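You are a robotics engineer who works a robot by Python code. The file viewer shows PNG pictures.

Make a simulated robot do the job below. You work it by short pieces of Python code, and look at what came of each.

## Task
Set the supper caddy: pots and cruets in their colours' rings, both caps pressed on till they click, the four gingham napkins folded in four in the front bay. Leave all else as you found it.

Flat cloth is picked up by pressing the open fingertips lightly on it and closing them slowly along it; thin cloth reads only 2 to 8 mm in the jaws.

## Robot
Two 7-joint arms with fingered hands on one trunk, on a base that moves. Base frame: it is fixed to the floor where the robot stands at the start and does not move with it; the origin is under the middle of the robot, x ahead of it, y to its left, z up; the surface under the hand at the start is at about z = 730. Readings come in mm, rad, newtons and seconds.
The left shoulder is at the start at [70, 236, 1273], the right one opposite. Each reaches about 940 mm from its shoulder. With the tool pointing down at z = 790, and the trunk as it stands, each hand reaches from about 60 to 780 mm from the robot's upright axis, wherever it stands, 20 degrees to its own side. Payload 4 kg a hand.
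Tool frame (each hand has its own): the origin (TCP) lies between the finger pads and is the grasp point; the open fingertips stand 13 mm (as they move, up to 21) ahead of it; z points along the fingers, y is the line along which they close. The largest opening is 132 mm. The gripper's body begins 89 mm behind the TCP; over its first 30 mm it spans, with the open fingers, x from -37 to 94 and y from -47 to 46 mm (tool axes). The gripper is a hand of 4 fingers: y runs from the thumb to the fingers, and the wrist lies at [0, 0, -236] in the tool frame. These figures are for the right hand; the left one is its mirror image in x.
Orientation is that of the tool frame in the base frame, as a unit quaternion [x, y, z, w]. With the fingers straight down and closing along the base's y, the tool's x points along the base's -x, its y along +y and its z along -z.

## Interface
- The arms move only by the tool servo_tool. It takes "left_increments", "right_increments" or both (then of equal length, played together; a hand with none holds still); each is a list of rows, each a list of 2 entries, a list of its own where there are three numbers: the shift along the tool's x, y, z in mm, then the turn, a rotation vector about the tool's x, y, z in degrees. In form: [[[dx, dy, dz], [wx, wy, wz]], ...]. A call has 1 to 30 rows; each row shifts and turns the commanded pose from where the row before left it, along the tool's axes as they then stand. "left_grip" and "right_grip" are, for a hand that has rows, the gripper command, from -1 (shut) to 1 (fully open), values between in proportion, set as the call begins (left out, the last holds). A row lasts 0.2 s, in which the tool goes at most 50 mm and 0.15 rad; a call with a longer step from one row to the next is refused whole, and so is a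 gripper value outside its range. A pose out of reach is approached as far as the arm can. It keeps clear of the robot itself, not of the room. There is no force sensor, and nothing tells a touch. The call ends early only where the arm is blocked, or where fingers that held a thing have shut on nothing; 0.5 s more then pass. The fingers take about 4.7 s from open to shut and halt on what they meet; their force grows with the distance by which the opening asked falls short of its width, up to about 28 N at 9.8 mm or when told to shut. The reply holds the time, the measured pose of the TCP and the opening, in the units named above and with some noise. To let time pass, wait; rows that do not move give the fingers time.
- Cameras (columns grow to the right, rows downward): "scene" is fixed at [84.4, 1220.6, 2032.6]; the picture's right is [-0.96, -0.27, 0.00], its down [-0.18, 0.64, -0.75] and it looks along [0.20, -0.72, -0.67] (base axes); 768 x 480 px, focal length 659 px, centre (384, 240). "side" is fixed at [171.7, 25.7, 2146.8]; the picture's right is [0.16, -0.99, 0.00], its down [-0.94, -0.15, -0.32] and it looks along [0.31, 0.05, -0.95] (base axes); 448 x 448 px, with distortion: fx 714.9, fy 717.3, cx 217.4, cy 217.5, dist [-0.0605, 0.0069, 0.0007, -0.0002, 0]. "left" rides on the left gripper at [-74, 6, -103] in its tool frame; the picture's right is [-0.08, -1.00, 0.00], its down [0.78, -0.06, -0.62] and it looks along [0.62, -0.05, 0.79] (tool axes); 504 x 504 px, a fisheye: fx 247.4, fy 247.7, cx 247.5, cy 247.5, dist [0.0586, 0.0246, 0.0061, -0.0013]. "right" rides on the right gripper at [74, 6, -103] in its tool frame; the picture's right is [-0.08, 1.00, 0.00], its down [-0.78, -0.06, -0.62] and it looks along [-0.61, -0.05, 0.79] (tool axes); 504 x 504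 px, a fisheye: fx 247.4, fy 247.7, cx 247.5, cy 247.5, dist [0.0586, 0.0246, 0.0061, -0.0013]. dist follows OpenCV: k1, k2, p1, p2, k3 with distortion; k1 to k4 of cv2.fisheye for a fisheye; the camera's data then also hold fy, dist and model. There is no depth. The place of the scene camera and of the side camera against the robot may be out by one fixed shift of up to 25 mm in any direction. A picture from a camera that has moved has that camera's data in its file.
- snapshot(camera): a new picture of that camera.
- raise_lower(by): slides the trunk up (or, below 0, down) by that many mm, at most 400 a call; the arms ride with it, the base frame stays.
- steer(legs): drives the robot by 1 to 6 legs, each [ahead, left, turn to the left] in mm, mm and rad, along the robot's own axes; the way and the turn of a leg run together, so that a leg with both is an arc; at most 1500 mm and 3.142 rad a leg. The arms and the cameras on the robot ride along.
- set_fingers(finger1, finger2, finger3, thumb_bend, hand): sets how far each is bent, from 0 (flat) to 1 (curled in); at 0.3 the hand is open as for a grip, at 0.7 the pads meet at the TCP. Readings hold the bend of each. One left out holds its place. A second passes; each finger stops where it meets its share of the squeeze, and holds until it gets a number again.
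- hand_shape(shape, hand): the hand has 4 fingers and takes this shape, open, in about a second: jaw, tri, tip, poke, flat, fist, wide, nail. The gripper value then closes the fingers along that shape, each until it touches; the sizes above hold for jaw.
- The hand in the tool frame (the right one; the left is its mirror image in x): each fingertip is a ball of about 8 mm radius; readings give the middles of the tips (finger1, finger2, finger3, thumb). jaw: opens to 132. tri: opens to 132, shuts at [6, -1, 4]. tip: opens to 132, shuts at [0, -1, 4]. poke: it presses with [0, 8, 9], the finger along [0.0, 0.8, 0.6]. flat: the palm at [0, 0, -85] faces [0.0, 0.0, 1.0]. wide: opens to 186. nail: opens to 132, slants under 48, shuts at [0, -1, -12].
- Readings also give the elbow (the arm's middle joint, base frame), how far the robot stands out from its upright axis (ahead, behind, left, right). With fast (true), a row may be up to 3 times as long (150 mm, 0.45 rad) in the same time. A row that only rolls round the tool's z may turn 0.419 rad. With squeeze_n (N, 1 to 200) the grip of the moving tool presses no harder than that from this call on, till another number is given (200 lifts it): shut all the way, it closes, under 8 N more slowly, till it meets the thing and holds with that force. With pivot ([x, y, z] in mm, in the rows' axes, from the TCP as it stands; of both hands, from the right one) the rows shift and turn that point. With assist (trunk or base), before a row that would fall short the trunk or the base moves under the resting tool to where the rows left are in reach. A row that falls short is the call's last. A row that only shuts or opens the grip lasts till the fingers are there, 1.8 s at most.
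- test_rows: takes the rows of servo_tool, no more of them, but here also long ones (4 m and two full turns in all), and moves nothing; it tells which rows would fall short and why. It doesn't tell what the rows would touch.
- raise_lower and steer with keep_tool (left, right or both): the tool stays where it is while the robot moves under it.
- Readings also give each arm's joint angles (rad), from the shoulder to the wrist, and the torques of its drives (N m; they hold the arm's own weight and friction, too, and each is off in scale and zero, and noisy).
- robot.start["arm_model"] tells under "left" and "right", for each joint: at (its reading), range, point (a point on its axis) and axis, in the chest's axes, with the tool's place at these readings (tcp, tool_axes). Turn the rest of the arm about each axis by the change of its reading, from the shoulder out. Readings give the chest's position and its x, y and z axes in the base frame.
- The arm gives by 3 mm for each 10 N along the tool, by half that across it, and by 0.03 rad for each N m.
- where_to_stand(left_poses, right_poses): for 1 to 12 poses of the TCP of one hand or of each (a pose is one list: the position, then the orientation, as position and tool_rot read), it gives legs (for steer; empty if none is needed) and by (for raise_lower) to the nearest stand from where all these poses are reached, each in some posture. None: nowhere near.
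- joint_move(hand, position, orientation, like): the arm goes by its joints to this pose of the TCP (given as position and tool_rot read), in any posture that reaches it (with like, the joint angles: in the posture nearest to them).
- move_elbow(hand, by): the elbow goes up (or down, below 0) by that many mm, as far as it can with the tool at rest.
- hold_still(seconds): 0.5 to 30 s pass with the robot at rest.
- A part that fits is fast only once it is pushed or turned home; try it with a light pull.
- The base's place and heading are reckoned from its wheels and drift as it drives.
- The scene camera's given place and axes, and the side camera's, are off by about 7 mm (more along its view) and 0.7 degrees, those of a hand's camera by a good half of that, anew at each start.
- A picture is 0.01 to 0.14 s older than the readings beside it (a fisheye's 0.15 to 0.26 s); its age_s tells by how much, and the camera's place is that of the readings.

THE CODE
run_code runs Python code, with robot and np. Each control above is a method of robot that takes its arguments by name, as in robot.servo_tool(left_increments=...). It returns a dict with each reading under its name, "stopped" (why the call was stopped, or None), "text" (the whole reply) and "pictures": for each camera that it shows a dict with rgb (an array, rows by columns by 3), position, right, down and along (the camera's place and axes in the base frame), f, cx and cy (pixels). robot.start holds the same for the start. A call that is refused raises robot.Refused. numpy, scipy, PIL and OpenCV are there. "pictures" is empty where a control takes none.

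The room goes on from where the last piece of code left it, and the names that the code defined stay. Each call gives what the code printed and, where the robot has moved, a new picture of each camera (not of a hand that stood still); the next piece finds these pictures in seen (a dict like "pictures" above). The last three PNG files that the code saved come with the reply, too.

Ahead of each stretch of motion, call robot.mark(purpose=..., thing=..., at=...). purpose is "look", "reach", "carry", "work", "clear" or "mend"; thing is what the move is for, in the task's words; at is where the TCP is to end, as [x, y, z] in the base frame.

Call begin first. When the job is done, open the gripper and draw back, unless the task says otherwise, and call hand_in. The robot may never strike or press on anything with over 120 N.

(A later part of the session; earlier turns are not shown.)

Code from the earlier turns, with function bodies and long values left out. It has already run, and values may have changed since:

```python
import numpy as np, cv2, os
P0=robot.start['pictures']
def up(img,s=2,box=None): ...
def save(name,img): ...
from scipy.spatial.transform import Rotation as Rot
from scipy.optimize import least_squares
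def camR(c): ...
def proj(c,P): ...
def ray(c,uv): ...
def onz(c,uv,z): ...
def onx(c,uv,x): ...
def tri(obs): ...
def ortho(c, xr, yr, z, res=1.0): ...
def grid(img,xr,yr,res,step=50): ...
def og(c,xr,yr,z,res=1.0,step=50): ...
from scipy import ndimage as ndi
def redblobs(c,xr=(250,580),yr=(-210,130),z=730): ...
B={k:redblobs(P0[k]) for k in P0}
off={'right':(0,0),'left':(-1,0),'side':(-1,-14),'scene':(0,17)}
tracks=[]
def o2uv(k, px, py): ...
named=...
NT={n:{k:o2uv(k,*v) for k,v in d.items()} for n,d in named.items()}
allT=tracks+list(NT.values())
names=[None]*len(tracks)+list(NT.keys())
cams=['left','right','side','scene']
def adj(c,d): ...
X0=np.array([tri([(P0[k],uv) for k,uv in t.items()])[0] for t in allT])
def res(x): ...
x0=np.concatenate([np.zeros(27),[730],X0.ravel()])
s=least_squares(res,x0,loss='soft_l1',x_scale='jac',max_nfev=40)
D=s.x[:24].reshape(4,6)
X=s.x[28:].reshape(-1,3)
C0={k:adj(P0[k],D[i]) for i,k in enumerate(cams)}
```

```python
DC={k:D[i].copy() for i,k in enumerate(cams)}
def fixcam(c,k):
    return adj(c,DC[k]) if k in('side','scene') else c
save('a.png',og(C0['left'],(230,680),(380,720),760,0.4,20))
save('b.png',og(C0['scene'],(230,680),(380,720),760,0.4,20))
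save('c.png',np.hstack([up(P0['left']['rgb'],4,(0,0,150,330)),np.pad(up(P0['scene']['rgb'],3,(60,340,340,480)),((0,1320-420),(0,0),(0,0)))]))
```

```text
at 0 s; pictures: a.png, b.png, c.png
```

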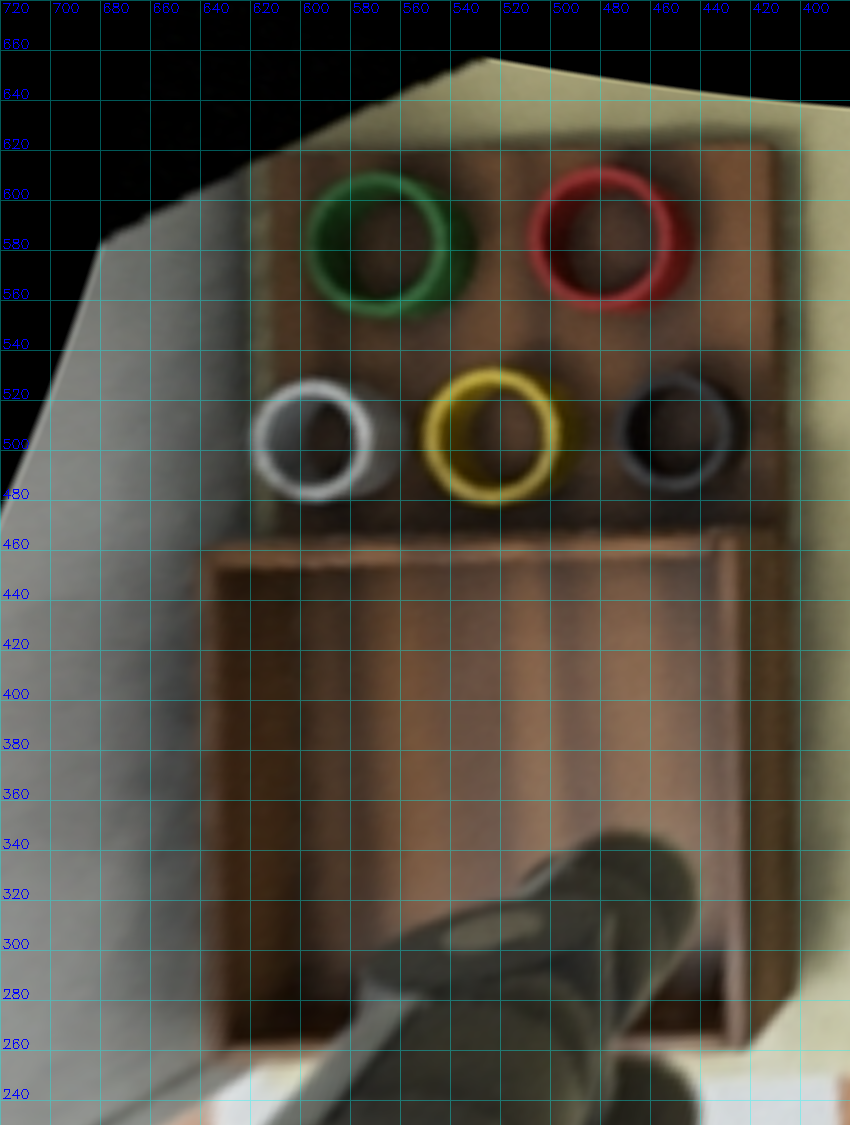

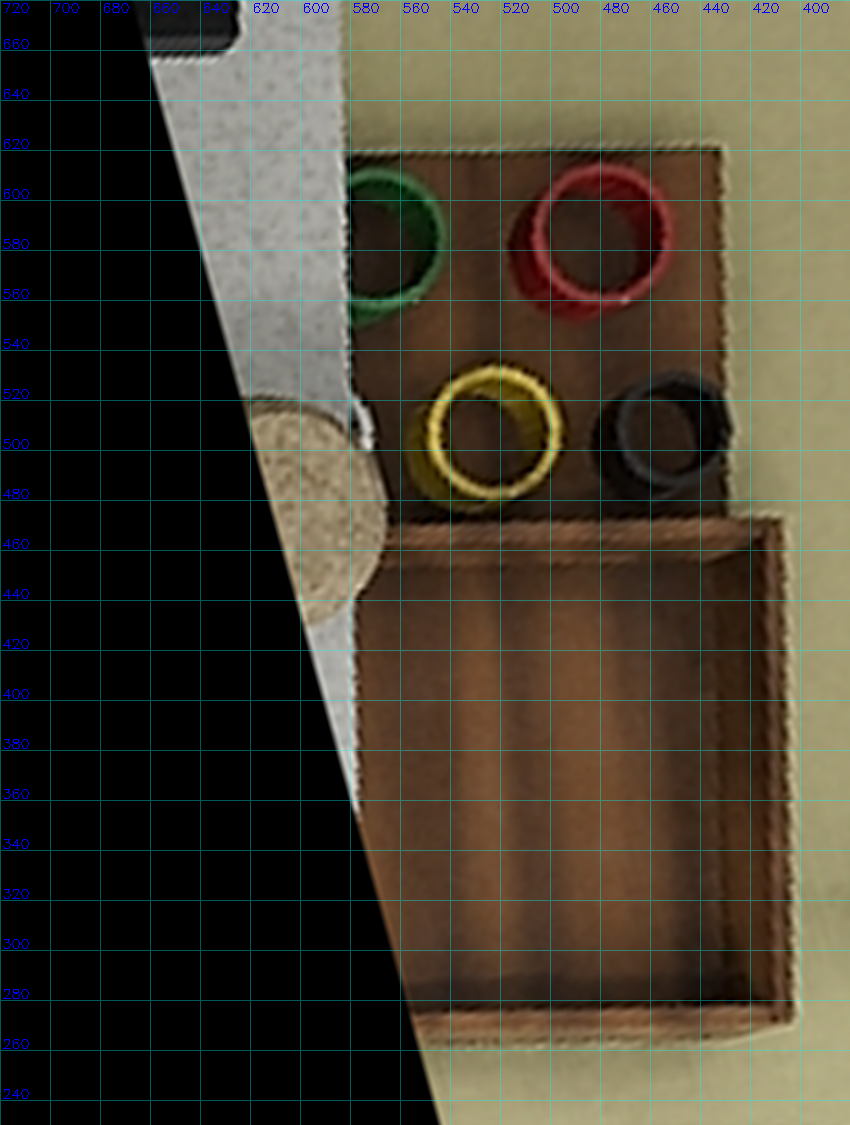

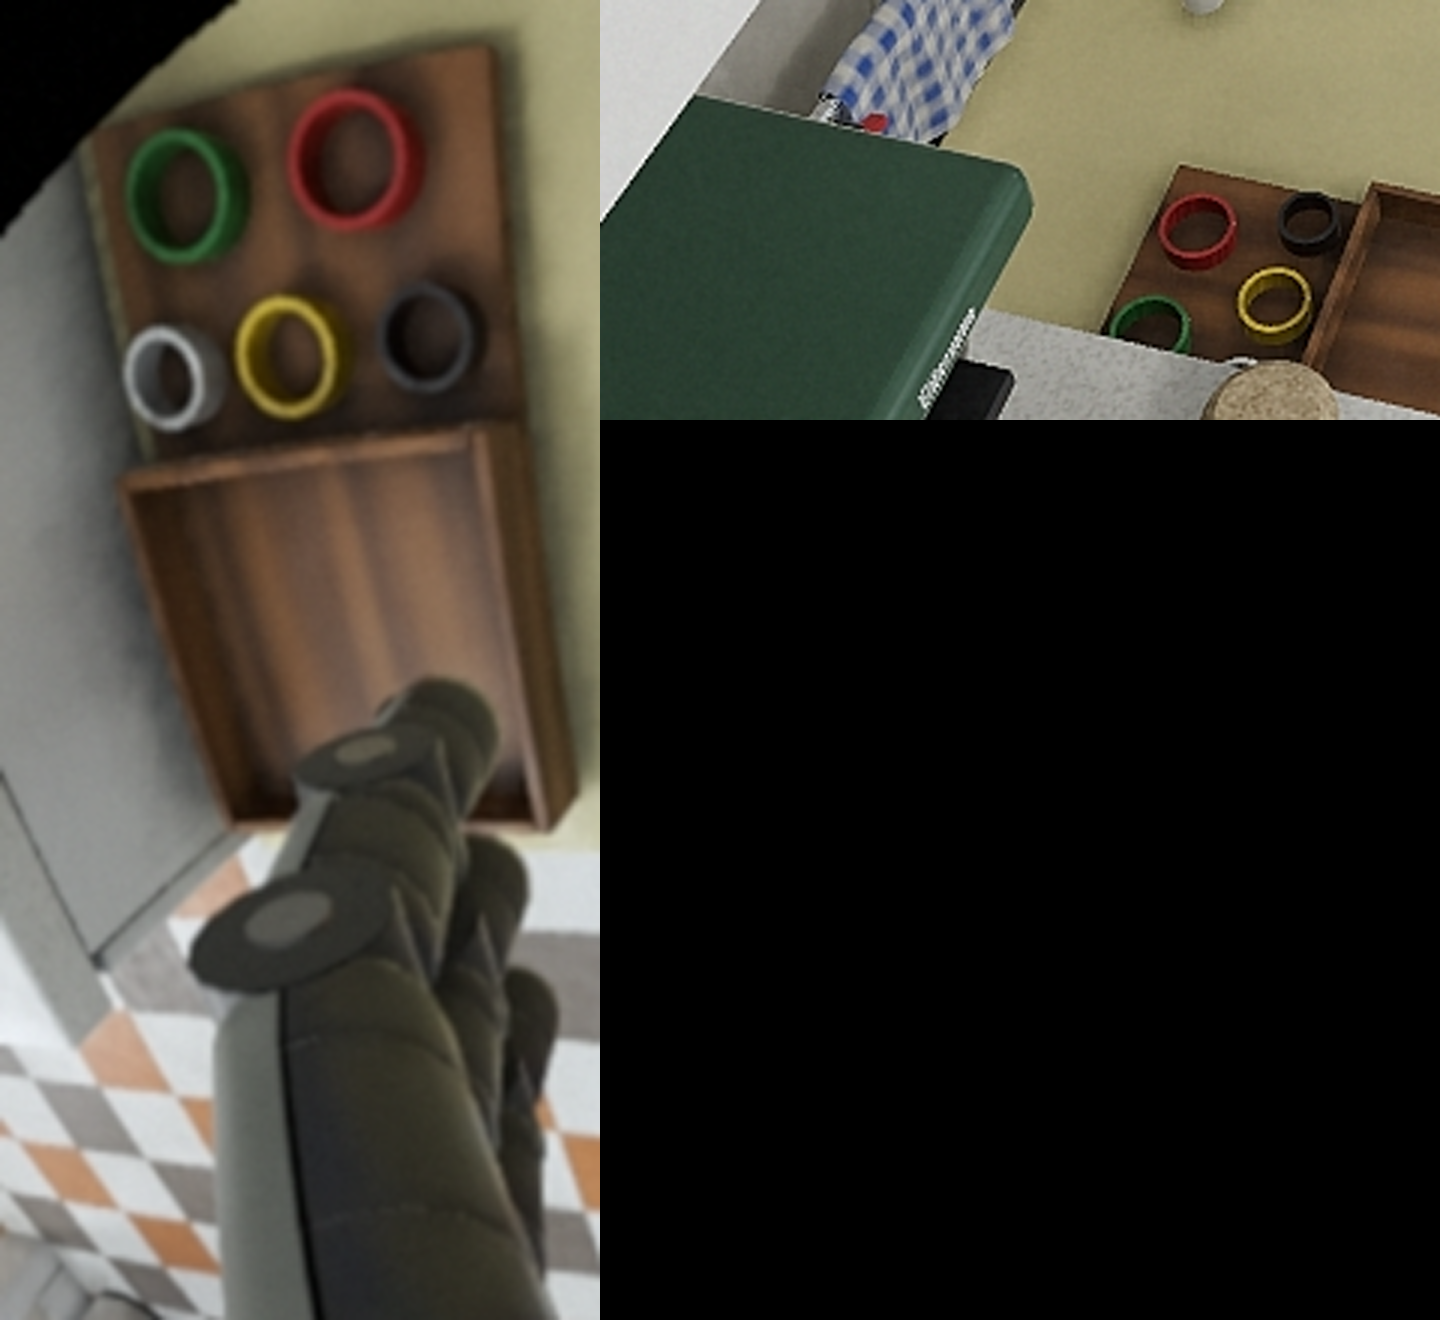

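```python
def ony(c,uv,y):
    d=ray(c,uv); return c['position']+d*(y-c['position'][1])/d[1]
sc=C0['scene']
for y in (640,660,700): print('cab corner',ony(sc,(185,241),y))
for z in (880,900,920): print('counter edge',onz(sc,(200,446),z),onz(sc,(335,479),z),'left cam',onz(C0['left'],(0,935/4),z),onz(C0['left'],(75/4,1048/4),z))
for y in (680,720,760): print('green top corner',ony(sc,(200,395),y),'back',ony(sc,(93,372),y),'cork',ony(sc,(283,472),y))
save('a.png',up(P0['right']['rgb'],3,(0,80,330,504)))
save('b.png',up(P0['scene']['rgb'],5,(240,0,490,260)))
save('c.png',up(P0['side']['rgb'],4,(330,0,448,448))[:1600])
```

```text
cab corner [ 535.2  640.  1430.8]
cab corner [ 520.   660.  1451.4]
cab corner [ 489.5  700.  1492.4]
counter edge [621.4 646.4 880. ] [343.7 642.5 880. ] left cam [260.8 707.3 880. ] [183.3 697.3 880. ]
counter edge [612.2 656.5 900. ] [339.2 652.6 900. ] left cam [276.8 675.9 900. ] [204.2 666.5 900. ]
counter edge [602.9 666.6 920. ] [334.7 662.8 920. ] left cam [292.8 644.5 920. ] [225.  635.7 920. ]
green top corner [ 555.6  680.  1117.7] back [ 762.5  680.  1108.3] cork [427.9 680.  930.3]
green top corner [ 521.4  720.  1184.5] back [ 713.3  720.  1175.8] cork [ 403.   720.  1010.7]
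green top corner [ 487.2  760.  1251.3] back [ 664.1  760.  1243.3] cork [ 378.1  760.  1091.1]
at 0 s; pictures: a.png, b.png, c.png
```

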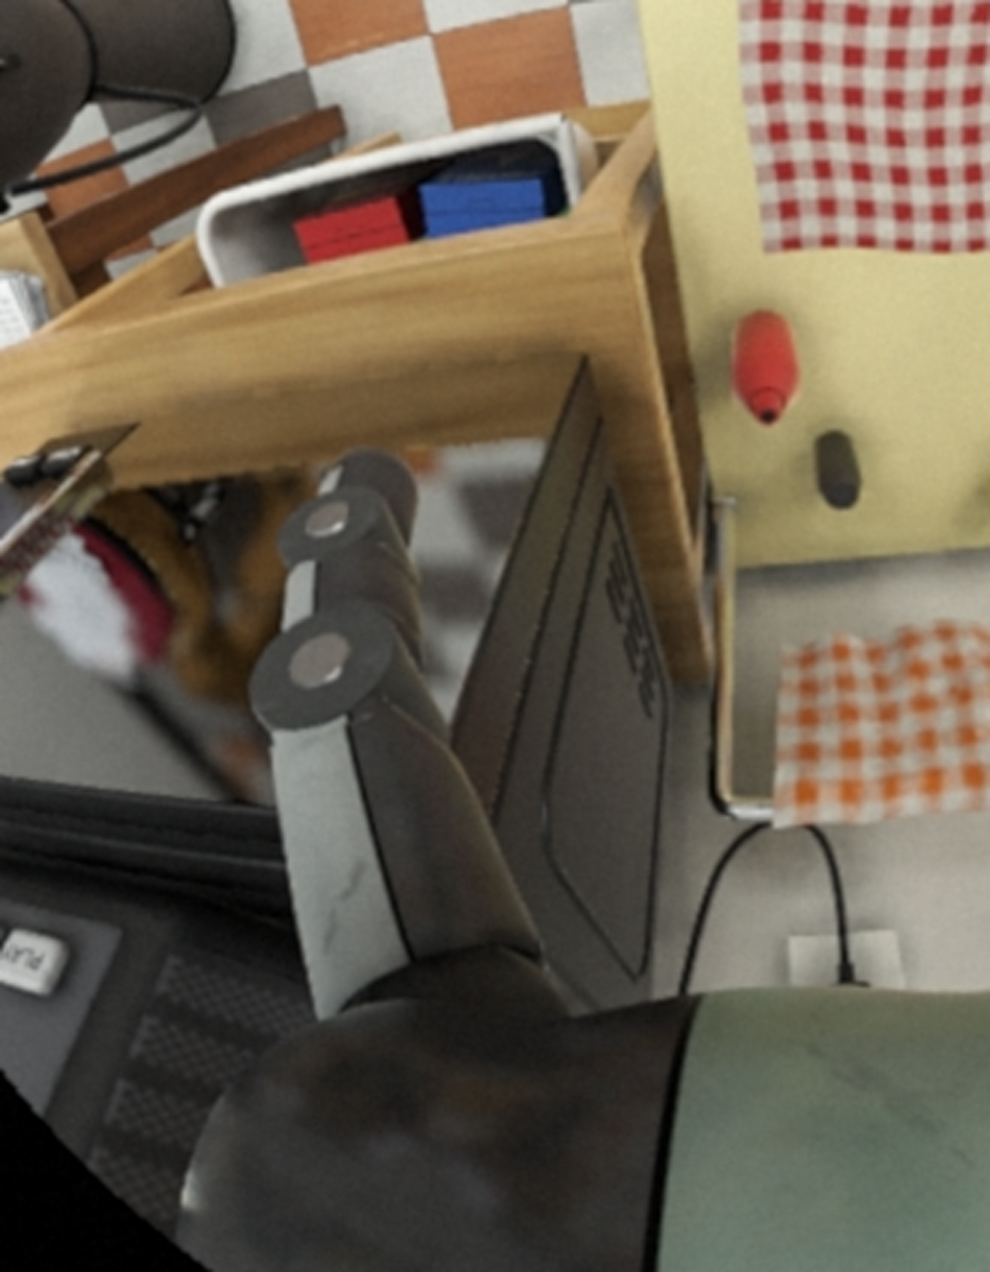

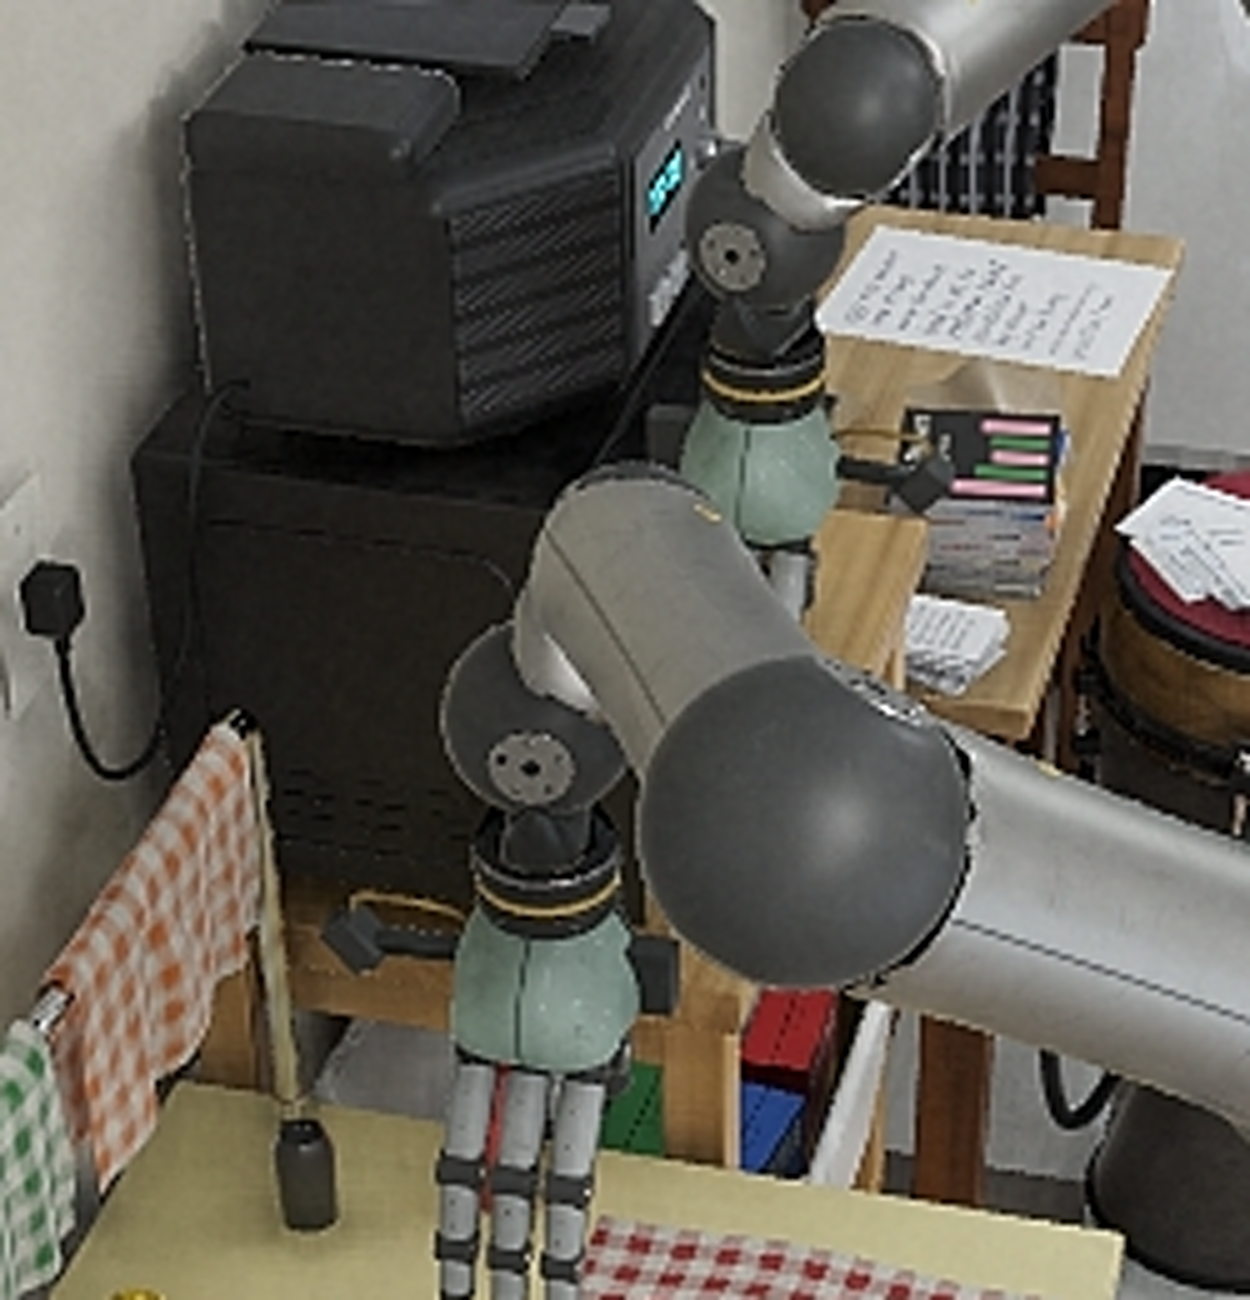

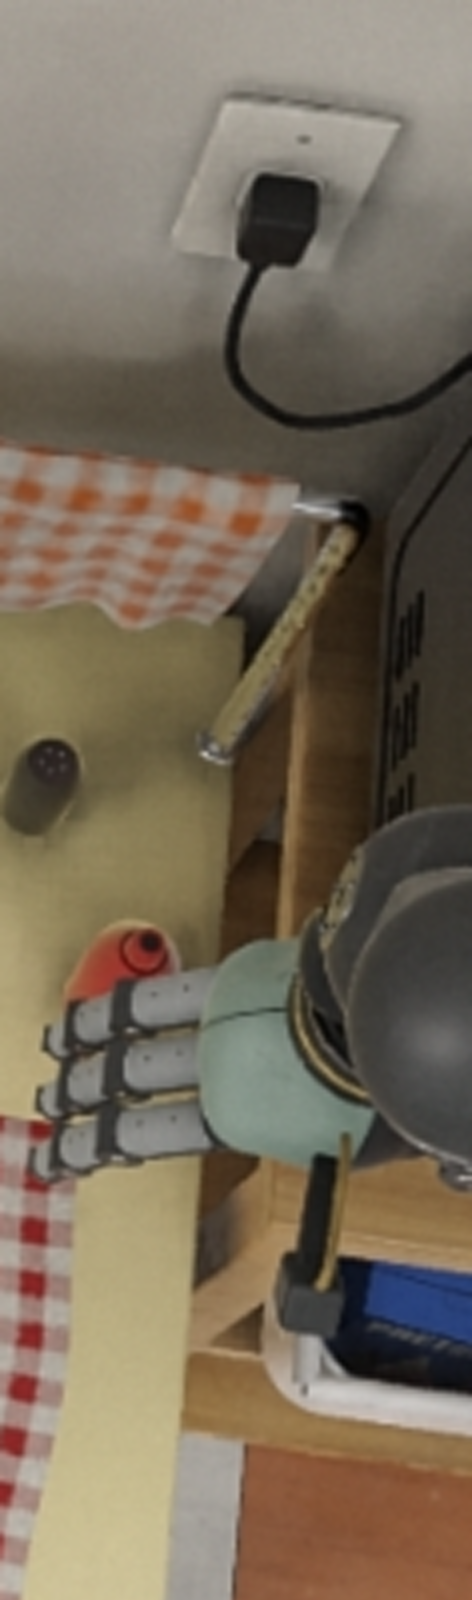

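```python
rc=C0['right']; sd=C0['side']
p,e=tri([(rc,(632/3,80+235/3)),(sc,(240+738/5,1000/5))]); print('shelf corner',p,e)
zs=p[2]
print('mw front bottom',onz(rc,(585/3,80+355/3),zs+8),'mw back bottom',onz(rc,(668/3,80+690/3),zs+8))
ym=onz(rc,(585/3,80+355/3),zs+8)[1]
print('mw top back',ony(sc,(240+135/5,455/5),ym),'mw top front',ony(sc,(240+560/5,495/5),ym))
AM=robot.start['arm_model']
def fk(h,q):
    m=AM[h]; T=np.eye(4); pts=[]
    for i in range(7):
        a=np.array(m['axis'][i]); a=a/np.linalg.norm(a); p=np.array(m['point'][i])
        pts.append(T[:3,:3]@p+T[:3,3])
        R=Rot.from_rotvec(a*(q[i]-m['at'][i])).as_matrix(); M=np.eye(4); M[:3,:3]=R; M[:3,3]=p-R@p; T=T@M
    Rt=np.array(m['tool_axes']).T
    return T[:3,:3]@np.array(m['tcp'])+T[:3,3],T[:3,:3]@Rt,np.array(pts)
def ik(h,p,R,q0,chest):
    m=AM[h]; rg=np.array(m['range']); q0=np.clip(q0,rg[:,0]+0.03,rg[:,1]-0.03)
    def f(q):
        pp,RR,_=fk(h,q)
        return np.concatenate([pp+chest-p,300*Rot.from_matrix(RR@R.T).as_rotvec(),1.0*(q-q0)])
    s=least_squares(f,q0,bounds=(rg[:,0]+0.02,rg[:,1]-0.02))
    return s.x,np.linalg.norm(s.fun[:6]),fk(h,s.x)[2][3]+chest
def Rd(yaw,tilt=0,taz=0):
    # fingers down, yaw about base z from the start pose; the tool's z leans by tilt towards azimuth taz
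    R=Rot.from_euler('z',yaw,degrees=True)*Rot.from_quat([0,1,0,0])
    a=np.radians(taz); ax=np.array([np.sin(a),-np.cos(a),0])
    return (Rot.from_rotvec(ax*np.radians(tilt))*R).as_matrix()
print(Rd(0,20,0).round(2).tolist())
def sim(h,wps,chest,q=None):
    q=np.array(robot.start[h+'_joint angles']) if q is None else q
    p0,R0,_=fk(h,q); p0=p0+chest
    for n,p,R in wps:
        rv=Rot.from_matrix(R@R0.T).as_rotvec()
        for t in np.linspace(0,1,8)[1:]:
            q,e,el=ik(h,p0+(np.array(p)-p0)*t,Rot.from_rotvec(rv*t).as_matrix()@R0,q,chest)
        print(n,'err %.1f'%e,np.round(q,2).tolist(),el)
        p0,R0=np.array(p,float),R
    return q
ch=np.array([4+70,0,1273-60.])
sim('left',[('mid',(560,250,950),Rd(90)),('salt',(686,250,775),Rd(179)),('white',(504,595,785),Rd(270,12,90)),('must',(760,28,770),Rd(180)),('yel',(505,523,785),Rd(270)),('mid',(600,200,850),Rd(180)),('pep',(716,-130,775),Rd(90)),('blk',(507,450,785),Rd(90)),('red',(613,-179,800),Rd(90)),('redring',(585,479,812),Rd(90)),('green',(323,322,800),Rd(180)),('gring',(583,570,812),Rd(270))],ch)
ch=np.array([4+70,230,1273-60.])
sim('right',[('must',(760,28,770),Rd(30)),('yel',(505,523,785),Rd(90)),('pep',(716,-130,775),Rd(0)),('blk',(507,450,785),Rd(90)),('red',(613,-179,800),Rd(0)),('redring',(585,479,812),Rd(90))],ch)
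sim('left',[('mid',(560,350,950),Rd(90)),('salt',(686,250,775),Rd(179)),('white',(504,595,785),Rd(270,12,90)),('green',(323,322,800),Rd(180)),('gring',(583,570,812),Rd(270))],ch)
```

```text
shelf corner [ 484.3 -240.7  855.8] [np.float64(4.835555383931718), np.float64(4.83555538393183)]
mw front bottom [ 551.9 -276.1  863.8] mw back bottom [ 845.5 -272.7  863.8]
mw top back [ 837.5 -276.1 1138.3] mw top front [ 589.3 -276.1 1149.8]
[[-0.94, 0.0, 0.34], [0.0, 1.0, 0.0], [-0.34, 0.0, -0.94]]
mid err 0.0 [2.14, 0.76, -2.19, 1.97, -1.22, 0.29, -0.43] [ 376.9  455.8 1343.8]
salt err 0.0 [1.6, 0.49, -2.09, 1.23, -1.1, 0.19, 0.76] [ 459.4  375.5 1207.7]
white err 0.0 [1.65, 1.33, -2.07, 1.55, -1.2, -0.18, 1.8] [ 249.8  566.4 1207.5]
must err 7.9 [1.45, -0.29, -2.55, 0.37, -0.96, 0.78, 0.99] [ 462.9  119.1 1150.8]
yel err 0.0 [1.87, 1.3, -2.33, 1.64, -1.09, 0.05, 1.9] [ 256.1  564.  1226.8]
mid err 0.0 [1.88, 0.56, -2.21, 1.76, -1.07, 0.18, 1.16] [ 438.9  397.5 1291.2]
pep err 40.7 [1.56, -0.38, -2.37, 0.65, -0.89, 0.57, -0.29] [ 454.1   85.8 1187.2]
blk err 0.0 [2.0, 1.16, -2.55, 1.82, -0.98, 0.03, -0.98] [ 292.2  546.4 1255.6]
red err 19.0 [1.4, -0.38, -1.67, 0.69, -1.38, -0.07, -0.5] [ 446.    77.  1158.6]
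redring err 0.0 [1.45, 1.13, -1.68, 1.44, -1.35, -0.02, -1.26] [ 316.1  535.5 1189.4]
green err 8.6 [0.56, 1.39, -0.98, 2.49, -1.45, -0.4, 1.03] [ 202.   572.4 1148.3]
gring err 0.0 [1.24, 1.14, -1.34, 1.12, -1.45, -0.09, 1.53] [ 305.9  538.2 1164. ]
must err 0.0 [1.62, 0.1, -2.55, 0.81, -0.79, 0.65, 0.43] [ 488.2  -23.8 1206.6]
yel err 66.5 [1.24, -0.38, -1.54, 1.01, -1.37, -0.34, -0.24] [ 434.1  152.7 1113.1]
pep err 0.0 [1.36, 0.57, -1.59, 0.8, -1.36, -0.03, 0.23] [ 443.2 -166.1 1150.1]
blk err 17.6 [1.29, -0.38, -1.6, 0.99, -1.45, -0.26, -0.22] [ 438.6  152.7 1127.5]
red err 0.0 [1.38, 0.98, -1.59, 1.43, -1.38, -0.08, 0.44] [ 355.3 -276.8 1171.3]
redring err 52.0 [1.38, -0.38, -1.6, 0.84, -1.36, -0.16, -0.37] [ 445.1  152.7 1154.6]
mid err 0.0 [2.04, 0.46, -2.04, 1.91, -1.2, 0.31, -0.16] [ 434.7  594.4 1348.5]
salt err 0.0 [1.52, -0.02, -2.01, 0.92, -1.18, 0.22, 0.98] [ 485.8  429.9 1183.9]
white err 0.0 [1.54, 1.0, -1.95, 1.95, -1.38, -0.28, 2.53] [ 351.9  741.9 1196.5]
green err 0.0 [1.44, 0.35, -1.91, 2.45, -1.41, -0.36, 2.09] [ 473.2  554.9 1161.9]
gring err 0.0 [1.55, 0.96, -1.82, 1.69, -1.31, -0.04, 2.3] [ 364.7  731.8 1201. ]
at 0 s; pictures: none, as the robot has not moved
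```

```python
def simw(h,wps,base,dz=0,q=None):
    Rb=Rot.from_euler('z',base[2],degrees=True).as_matrix(); tb=np.array([base[0],base[1],0.])
    chest=np.array([3,0,1273.+dz])
    q=np.array(robot.start[h+'_joint angles']) if q is None else np.array(q)
    p0,R0,_=fk(h,q); p0=p0+chest
    for n,p,R in wps:
        p=Rb.T@(np.array(p,float)-tb); R=Rb.T@R
        rv=Rot.from_matrix(R@R0.T).as_rotvec()
        for t in np.linspace(0,1,8)[1:]:
            q,e,el=ik(h,p0+(p-p0)*t,Rot.from_rotvec(rv*t).as_matrix()@R0,q,chest)
        print(n,'err %.1f'%e,np.round(q,2).tolist(),Rb@el+tb)
        p0,R0=p,R
    return q
W=[('pep',(716,-130,770),Rd(90)),('blk',(507,450,785),Rd(90)),('must',(760,28,770),Rd(90)),('yel',(505,523,785),Rd(90)),('red',(613,-179,800),Rd(90)),('redring',(585,479,812),Rd(90)),('salt',(686,250,775),Rd(179)),('white',(504,595,785),Rd(270,12,90)),('green',(323,322,800),Rd(225)),('gring',(583,570,812),Rd(270)),('capB',(309,216,745),Rd(225)),('gcap',(583,570,860),Rd(270))]
simw('left',W,(45,0,-17))
def zoomat(c,P,half=35,s=10):
    uv=proj(c,P)[0]; 
    M=np.array([[s,0,-(uv[0]-half)*s],[0,s,-(uv[1]-half)*s]],float)
    return cv2.warpAffine(c['rgb'],M,(int(2*half*s),int(2*half*s)),flags=cv2.INTER_CUBIC),M
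def circ(p,r,n=48):
    a=np.linspace(0,2*np.pi,n); return np.stack([p[0]+r*np.cos(a),p[1]+r*np.sin(a),np.full(n,p[2])],1)
def draw(img,M,c,pts,col=(255,0,255)):
    uv=proj(c,pts)@M[:,:2].T+M[:,2]; cv2.polylines(img,[np.round(uv*16).astype(np.int32)],False,col,1,cv2.LINE_AA,4)
OBJ={'salt':((686,249.7),[(0,17),(50,17),(65,11)]),'must':((759,28),[(0,20),(50,20),(63,6)]),'pep':((716.3,-129.5),[(0,17),(50,17),(65,11)]),'green':((322.7,322.1),[(0,22),(75,22),(98,11),(114,6)]),'red':((613.4,-179),[(0,22),(75,22),(98,11),(114,6)]),'capA':((598.2,62.1),[(0,13),(21,13)]),'capB':((309.1,216.1),[(0,13),(21,13)])}
def tile(c,n,half=25,s=8):
    (x,y),pr=OBJ[n]; im,M=zoomat(c,(x,y,727+pr[-1][0]/2),half,s)
    for h,r in pr: draw(im,M,c,circ((x,y,727+h),r))
    return im
save('a.png',np.vstack([np.hstack([tile(sc,n) for n in ['salt','must','pep','green']]),np.hstack([tile(C0['left'],'red',33.4,6)[:400,:400],tile(C0['right'],'must'),tile(C0['right'],'pep'),tile(C0['left'],'green')]),np.hstack([tile(sc,'capA',12.5,16),tile(sc,'capB',12.5,16),tile(C0['right'],'capB',12.5,16),tile(sd,'must')])]))
```

```text
pep err 4.8 [1.34, -0.23, -2.55, 0.33, -0.9, 0.72, -0.33] [ 458.2   19.8 1173.8]
blk err 0.0 [1.89, 1.64, -2.45, 1.76, -1.02, -0.12, -1.18] [ 284.8  536.6 1249.2]
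must err 0.0 [1.44, 0.16, -2.35, 0.65, -0.92, 0.51, -0.56] [ 515.9  138.2 1208.1]
yel err 0.0 [1.88, 1.71, -2.41, 1.57, -1.04, -0.04, -1.4] [ 263.   542.2 1242.6]
red err 0.0 [1.5, -0.09, -2.12, 0.94, -1.08, 0.25, -0.17] [ 490.1   50.8 1232.6]
redring err 0.0 [1.88, 1.45, -2.44, 1.49, -1.02, 0.08, -1.23] [ 343.4  512.9 1270. ]
salt err 0.0 [1.48, 0.89, -2.08, 1.32, -1.0, 0.08, 0.75] [ 481.1  377.  1238. ]
white err 0.0 [1.45, 1.66, -2.09, 1.51, -0.97, -0.16, 1.73] [ 276.7  539.7 1258.5]
green err 0.0 [1.34, 1.78, -2.2, 2.43, -0.9, -0.57, 1.51] [ 231.9  549.7 1266.3]
gring err 0.0 [1.47, 1.48, -2.01, 1.2, -1.06, 0.18, 1.63] [ 334.5  517.  1254.6]
capB err 0.0 [1.16, 1.19, -2.23, 2.37, -0.8, -0.8, 1.98] [ 396.6  466.8 1195.5]
gcap err 0.0 [1.5, 1.55, -1.85, 1.25, -1.24, 0.11, 1.59] [ 317.4  525.2 1262.2]
at 0 s; pictures: a.png
```

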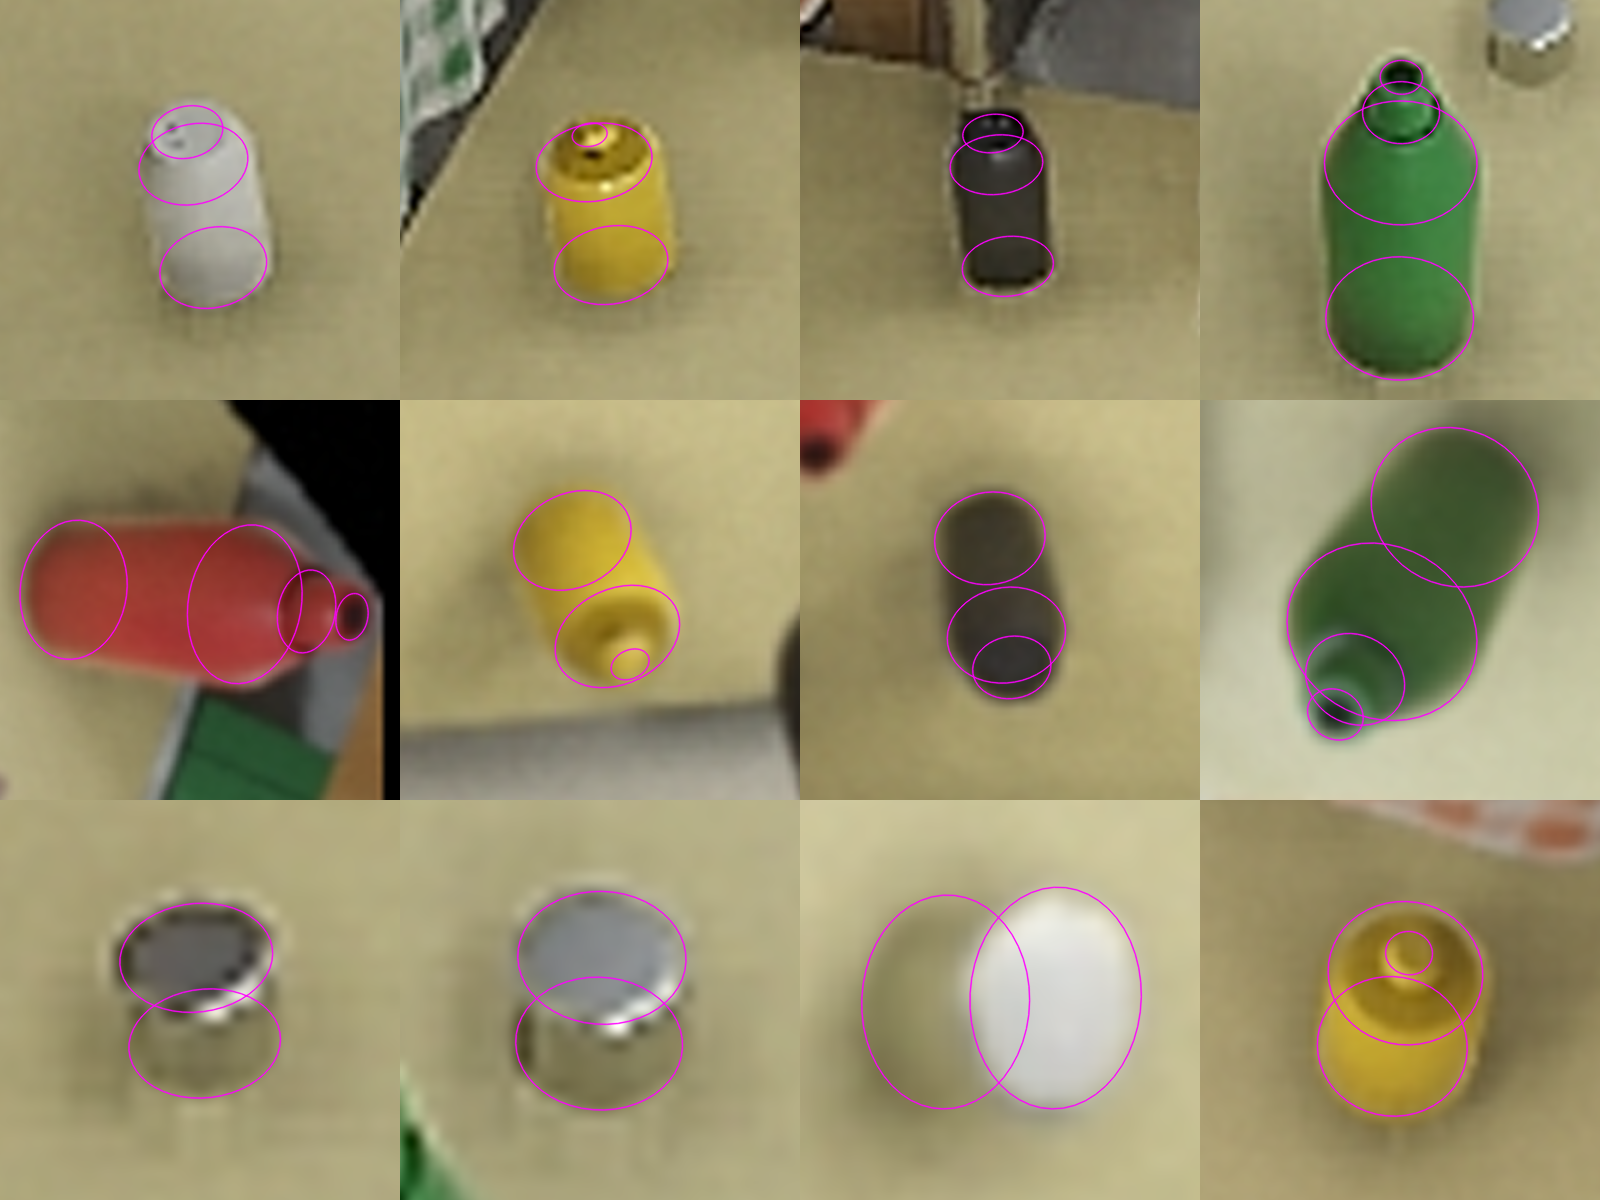

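```python
def plane_img(c,o,u,v,ur,vr,res=0.5):
    us=np.arange(ur[0],ur[1],res); vs=np.arange(vr[1],vr[0],-res)
    U,V=np.meshgrid(us,vs)
    Pn=np.array(o)+U.reshape(-1,1)*np.array(u)+V.reshape(-1,1)*np.array(v)
    uv=proj(c,Pn).reshape(U.shape+(2,)).astype(np.float32)
    return cv2.remap(c['rgb'],uv[...,0],uv[...,1],cv2.INTER_CUBIC)
def pgrid(img,ur,vr,res,step=20,sg=1):
    ov=img.copy()
    for a in range(int(np.ceil(ur[0]/step))*step,int(ur[1])+1,step):
        q=int((a-ur[0])/res); cv2.line(ov,(q,0),(q,img.shape[0]),(0,255,255),1)
    for a in range(int(np.ceil(vr[0]/step))*step,int(vr[1])+1,step):
        r=int((vr[1]-a)/res); cv2.line(ov,(0,r),(img.shape[1],r),(0,255,255),1)
    img=cv2.addWeighted(img,0.7,ov,0.3,0)
    for a in range(int(np.ceil(ur[0]/step))*step,int(ur[1])+1,step): cv2.putText(img,str(sg*a),(int((a-ur[0])/res)+1,12),0,0.4,(255,0,0),1)
    for a in range(int(np.ceil(vr[0]/step))*step,int(vr[1])+1,step): cv2.putText(img,str(a),(1,int((vr[1]-a)/res)-1),0,0.4,(255,0,0),1)
    return img
lp=np.array(robot.start['left_position'])
ur=(-140,140); vr=(-30,330)
a=pgrid(plane_img(sc,lp,(-1,0,0),(0,0,1),ur,vr,0.4),ur,vr,0.4)
save('a.png',a)
ur=(-660,260); vr=(830,1060)
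ims=[pgrid(plane_img(c,(748,0,0),(0.016,-1,0),(0,0,1),ur,vr,0.6),ur,vr,0.6,40,-1) for c in (sd,sc,rc)]
save('b.png',np.vstack(ims))
```

```text
at 0 s; pictures: a.png, b.png
```

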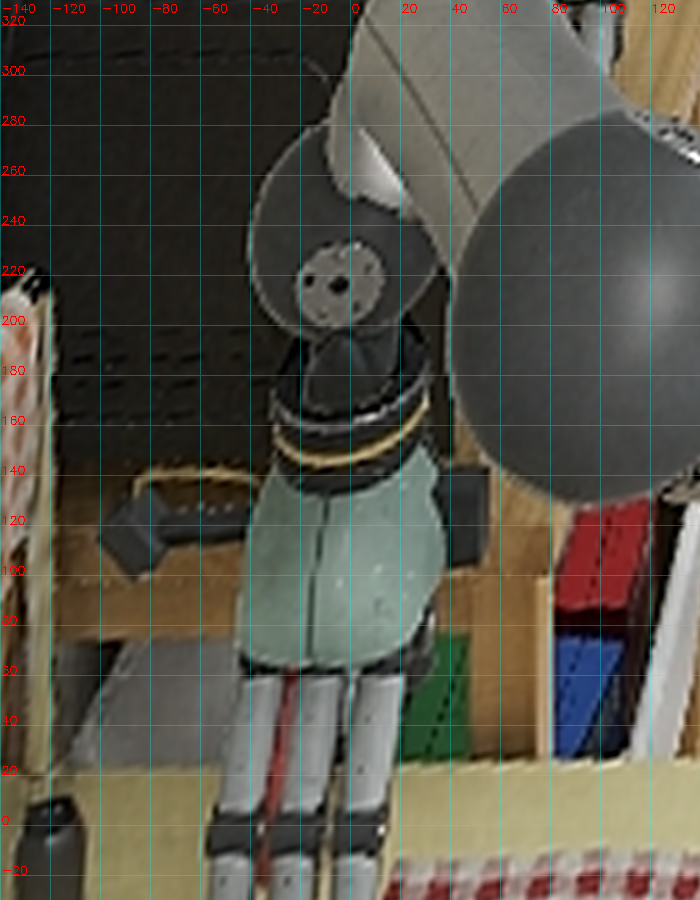

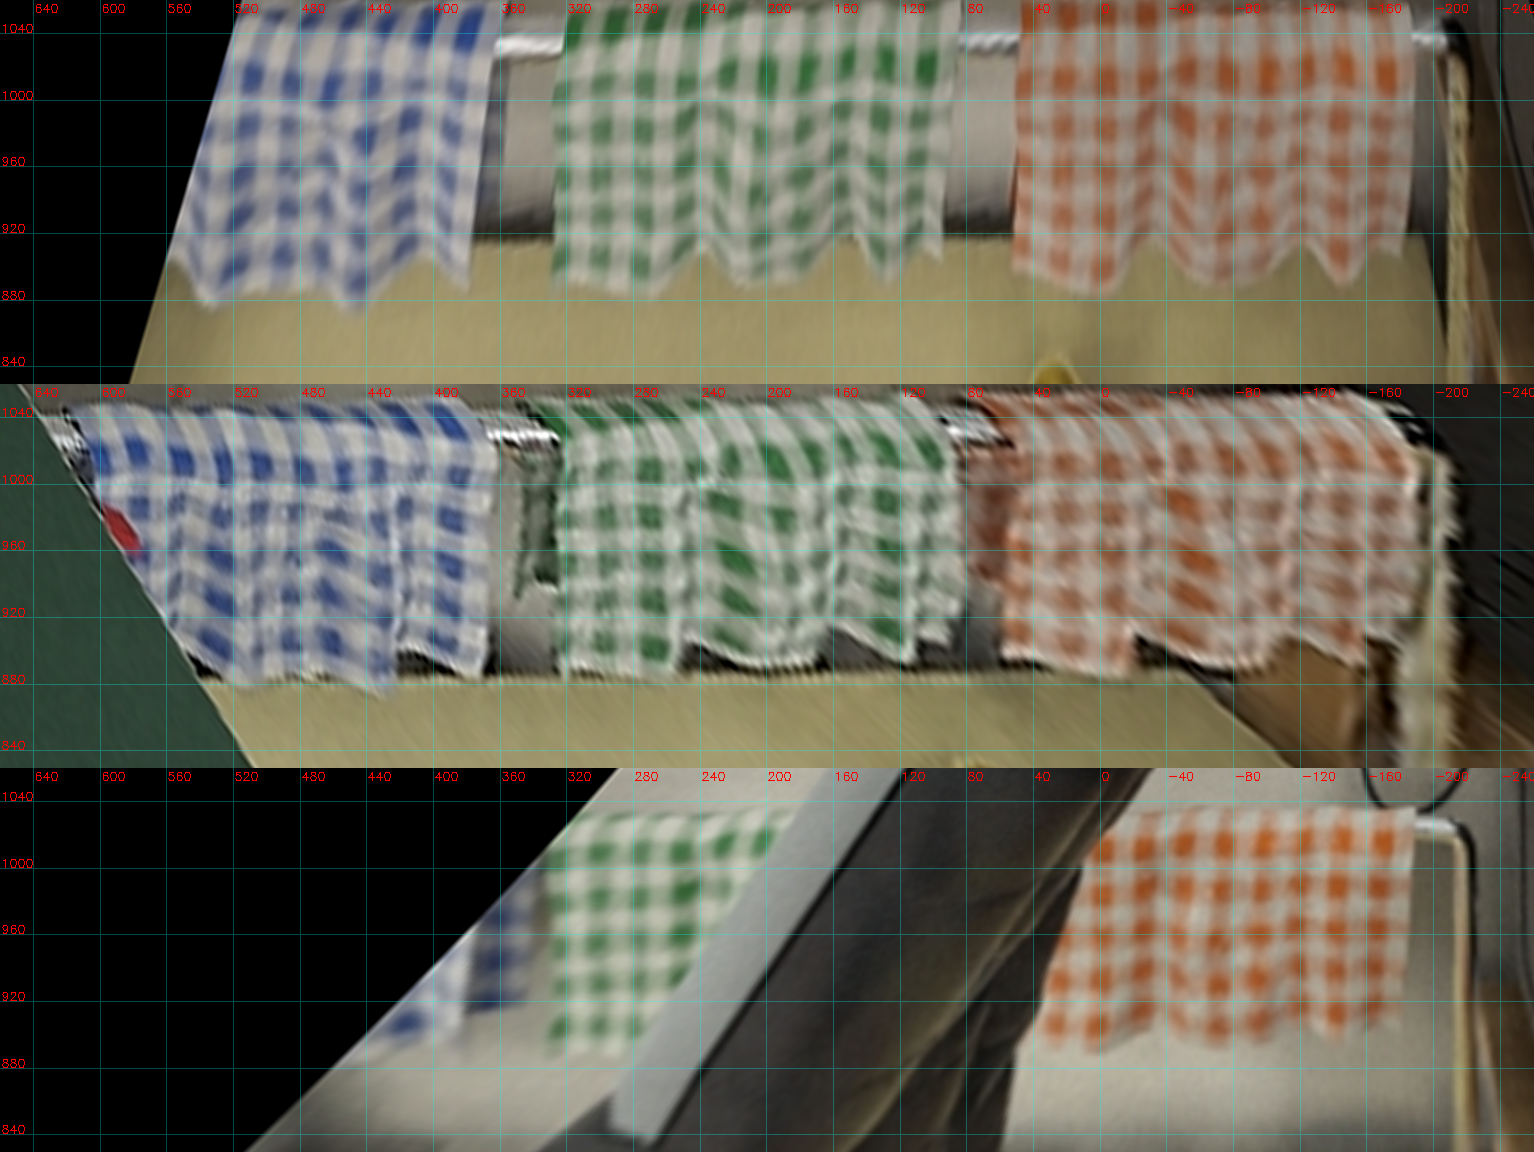

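```python
from scipy.spatial.transform import Slerp
from scipy.interpolate import PchipInterpolator
LAST=dict(robot.start)
CMD={}
# world = RW @ reported + TW
RW=np.eye(3); TW=np.zeros(3)
def meas(h,r=None):
    r=r or LAST
    return RW@np.array(r[h+'_position'])+TW, RW@Rot.from_quat(r[h+'_tool_rot']).as_matrix()
def sync(h=None):
    for k in ([h] if h else ['left','right']):
        CMD[k]=(np.array(LAST[k+'_position'],float),Rot.from_quat(LAST[k+'_tool_rot']).as_matrix())
sync()
def cur(h): return RW@CMD[h][0]+TW, RW@CMD[h][1]
def note(r):
    LAST.update({k:v for k,v in r.items() if k!='pictures'}); return r
def dense(p0,R0,wps,rad=40):
    ps=[np.array(p0,float)]; Rs=[R0]
    for w in wps:
        ps.append(np.array(w[0],float)); Rs.append(Rs[-1] if (len(w)<2 or w[1] is None) else w[1])
    Pn=[ps[0]]; Q=[Rot.from_matrix(Rs[0]).as_quat()]; idx=[0]
    for i in range(1,len(ps)):
        rv=Rot.from_matrix(Rs[i]@Rs[i-1].T).as_rotvec()
        L=max(np.linalg.norm(ps[i]-ps[i-1]),np.linalg.norm(rv)*300); n=max(int(np.ceil(L)),1)
        for t in np.arange(1,n+1)/n:
            Pn.append(ps[i-1]+(ps[i]-ps[i-1])*t); q=(Rot.from_rotvec(rv*t)*Rot.from_matrix(Rs[i-1])).as_quat()
            Q.append(q if q@Q[-1]>0 else -q)
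        idx.append(len(Pn)-1)
    A=np.hstack([np.array(Pn),np.array(Q)]); B_=A.copy()
    for j in range(1,len(idx)-1):
        r=int(min(rad,(idx[j]-idx[j-1])*0.45,(idx[j+1]-idx[j])*0.45)); c=idx[j]
        if r<2: continue
        t=np.linspace(0,1,2*r+1)[:,None]
        B_[c-r:c+r+1]=(1-t)**2*A[c-r]+2*t*(1-t)*A[c]+t**2*A[c+r]
    return B_
def sample(A,v=42,v0=18,v1=10,n=None):
    L=len(A)-1
    s=[0.]; acc=10.
    while s[-1]<L:
        x=s[-1]; s.append(x+min(v,np.sqrt(v0**2+2*acc*x),np.sqrt(v1**2+2*acc*max(L-x-v1,0))))
    s=np.array(s)*L/s[-1]
    if n is not None: s=np.interp(np.linspace(0,len(s)-1,n+1),np.arange(len(s)),s)
    out=[]
    for x in s[1:]:
        i=min(int(x),L-1); a=A[i]+(A[i+1]-A[i])*(x-i); out.append((a[:3],Rot.from_quat(a[3:]).as_matrix()))
    return out
def torows(p,R,poses):
    rows=[]
    for pp,RR in poses:
        rows.append([np.round(R.T@(pp-p),3).tolist(),np.round(np.degrees(Rot.from_matrix(R.T@RR).as_rotvec()),4).tolist()]); p,R=pp,RR
    return rows
def gv(w): return float(np.clip(w/66.-1,-1,1))
def status(h):
    p,R=meas(h); pc,Rc=cur(h)
    print(h,'at',p,'off cmd',p-pc,'ang %.1f'%np.degrees(np.linalg.norm(Rot.from_matrix(R@Rc.T).as_rotvec())),'w',LAST[h+'_gripper_width'],'bend',LAST[h+'_bend'],'q',np.round(LAST[h+'_joint angles'],2).tolist(),'elb',np.round(LAST[h+'_elbow']).tolist(),'t',LAST['clock'])
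def play(poses,grips={},quiet=False,**kw):
    n=len(next(iter(poses.values()))); k=int(np.ceil(n/30)); cuts=np.linspace(0,n,k+1).astype(int)
    for a,b in zip(cuts[:-1],cuts[1:]):
        args=dict(kw)
        for h in poses:
            args[h+'_increments']=torows(*cur(h),poses[h][a:b])
            if a==0 and grips.get(h) is not None: args[h+'_grip']=grips[h]
        r=note(robot.servo_tool(**args))
        if r['stopped']:
            print('STOPPED',r['stopped']); print(r['text'][:600]); sync()
            for h in poses: status(h)
            raise RuntimeError('stopped')
        for h in poses:
            p,R=poses[h][b-1]; CMD[h]=(RW.T@(p-TW),RW.T@R)
        for h in poses:
            if np.linalg.norm(meas(h)[0]-cur(h)[0])>15:
                print('SHORT'); print(r['text'][:700]); status(h); sync(h); raise RuntimeError('short')
    if not quiet:
        for h in poses: status(h)
    return r
def plan(L=None,R=None,v=42,v0=18,v1=10,rad=40):
    A={h:dense(*cur(h),w,rad) for h,w in (('left',L),('right',R)) if w is not None}
    n=max(len(sample(a,v,v0,v1)) for a in A.values())
    return {h:sample(a,v,v0,v1,n) for h,a in A.items()}
def go(L=None,R=None,lw=None,rw=None,v=42,v0=18,v1=10,rad=40,**kw):
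    return play(plan(L,R,v,v0,v1,rad),{'left':None if lw is None else gv(lw),'right':None if rw is None else gv(rw)},**kw)
def test(L=None,R=None):
    args={}
    A={h:dense(*cur(h),w) for h,w in (('left',L),('right',R)) if w is not None}
    n=min(30,max(len(sample(a)) for a in A.values()))
    for h,a in A.items(): args[h+'_increments']=torows(*cur(h),sample(a,n=n))
    print(robot.test_rows(**args)['text'][:900])
MOUNT={'left':np.zeros(6),'right':np.zeros(6)}
def wcam(c,k):
    if k in('side','scene'): return adj(c,DC[k])
    c=dict(c); c['position']=RW@c['position']+TW
    for a in['right','down','along']: c[a]=RW@c[a]
    Rt=meas(k)[1]; d=MOUNT[k]
    c=adj(c,np.concatenate([Rt@d[:3],Rt@d[3:]])); c['tool']=meas(k)
    return c
def snap(k):
    r=robot.snapshot(camera=k)
    return wcam(r['pictures'][k],k)
W=[('mid',(560,-20,980),Rd(45)),('red',(613,-179,789),Rd(90)),('redring',(585,479,801),Rd(170)),('must',(756,26,774),Rd(180,37,0)),('yel',(503,523,786),Rd(180,37,0)),('pep',(714,-130,772),Rd(170,22,-10)),('blk',(506,450,785),Rd(180,22,0)),('salt',(685,250,772),Rd(180,15,0)),('white',(504,594,785),Rd(270,15,90)),('green',(323,322,789),Rd(250)),('gring',(583,570,801),Rd(270))]
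simw('left',W,(25,-4,-19))
r=robot.snapshot(camera='left'); print(r.keys())
```

```text
mid err 0.0 [2.02, 0.51, -2.14, 1.86, -1.14, 0.28, -0.73] [ 490.9  239.3 1395.2]
red err 0.0 [1.48, -0.06, -2.16, 0.88, -1.05, 0.29, -0.2] [ 475.9   41.3 1226.2]
redring err 0.0 [1.64, 1.45, -2.21, 1.39, -1.01, 0.1, 0.13] [ 341.7  497.6 1259.6]
must err 0.0 [1.34, 0.58, -2.01, 1.4, -0.68, -0.67, 1.04] [ 500.5  258.6 1193. ]
yel err 0.0 [1.26, 1.93, -2.34, 1.82, 0.14, -0.15, 0.02] [ 177.6  544.6 1283.3]
pep err 0.0 [1.33, 0.2, -1.88, 1.02, -0.93, -0.33, 0.97] [ 496.6  126.  1183.7]
blk err 0.0 [1.28, 1.85, -2.1, 1.95, -0.39, -0.3, 0.23] [ 210.6  542.1 1278. ]
salt err 0.0 [1.38, 1.09, -1.96, 1.54, -0.82, -0.25, 0.75] [ 433.2  416.6 1227.3]
white err 0.0 [1.32, 1.64, -1.99, 1.48, -0.96, -0.18, 1.76] [ 281.   525.4 1260.4]
green err 0.0 [1.24, 1.77, -2.13, 2.37, -0.83, -0.53, 1.92] [ 234.7  538.2 1272. ]
gring err 0.0 [1.35, 1.45, -1.95, 1.09, -1.03, 0.23, 1.61] [ 340.   497.8 1247.6]
dict_keys(['stopped', 'text', 'taken', 'pictures'])
at 0 s; pictures: none, as the robot has not moved
```

```python
robot.mark(purpose='reach',thing='red cruet',at=[613,-179,789])
r=note(robot.steer(legs=[[25,0,-0.33]])); print(r['text'])
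sync()
test(L=[((585,-150,940),Rd(80)),((613,-179,880),Rd(90)),((613,-179,789),Rd(90))])
```

```text
clock: 1.6
left_position: [507.9, 48.8, 1092.9]
left_tool_rot: [0.155, 0.988, 0.002, -0.004]
left_gripper_width: 132.0
left_shape: jaw
left_bend: [0.3, 0.3, 0.3, 0.3]
left_fingertips: [[-23.0, 73.9, 4.6], [-0.2, 73.9, 4.9], [23.0, 73.9, 5.2], [0.0, -75.9, 4.3]]
left_joint angles: [2.386, 0.684, -2.154, 2.147, -1.225, 0.503, -1.77]
left_joint torques: [14.18, -4.15, 6.13, -4.2, 0.11, -0.06, 0.02]
left_elbow: [425.1, 321.9, 1469.1]
right_position: [397.4, -316.6, 1128.9]
right_tool_rot: [0.163, 0.987, 0.0, -0.001]
right_gripper_width: 132.0
right_shape: jaw
right_bend: [0.3, 0.3, 0.3, 0.3]
right_fingertips: [[22.8, 73.7, 5.4], [-0.3, 74.0, 5.1], [-23.4, 74.2, 5.3], [0.7, -74.8, 4.0]]
right_joint angles: [2.457, 0.613, -2.15, 2.084, -1.213, 0.6, 1.379]
right_joint torques: [13.53, -3.67, 6.36, -4.37, -0.1, 0.11, 0.04]
right_elbow: [153.9, -481.8, 1493.9]
trunk travel left (down, up): [-752.0, 188.0]
robot x, y, heading: [22.7, -5.0, -0.32]
stands out: [540.0, 290.0, 510.0, 490.0]
chest position: [28.8, -4.1, 1272.7]
chest axes: [[0.9498, -0.3128, -0.0028], [0.3128, 0.9498, -0.0008], [0.0029, -0.0001, 1.0]]
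every row is in reach
left fingertips at the last pose, as now bent (base frame): [[538.0, -156.0, 784.0], [538.0, -179.0, 784.0], [538.0, -202.0, 784.0], [688.0, -179.0, 786.0]]
at 2 s; pictures: scene, right, left, side
```

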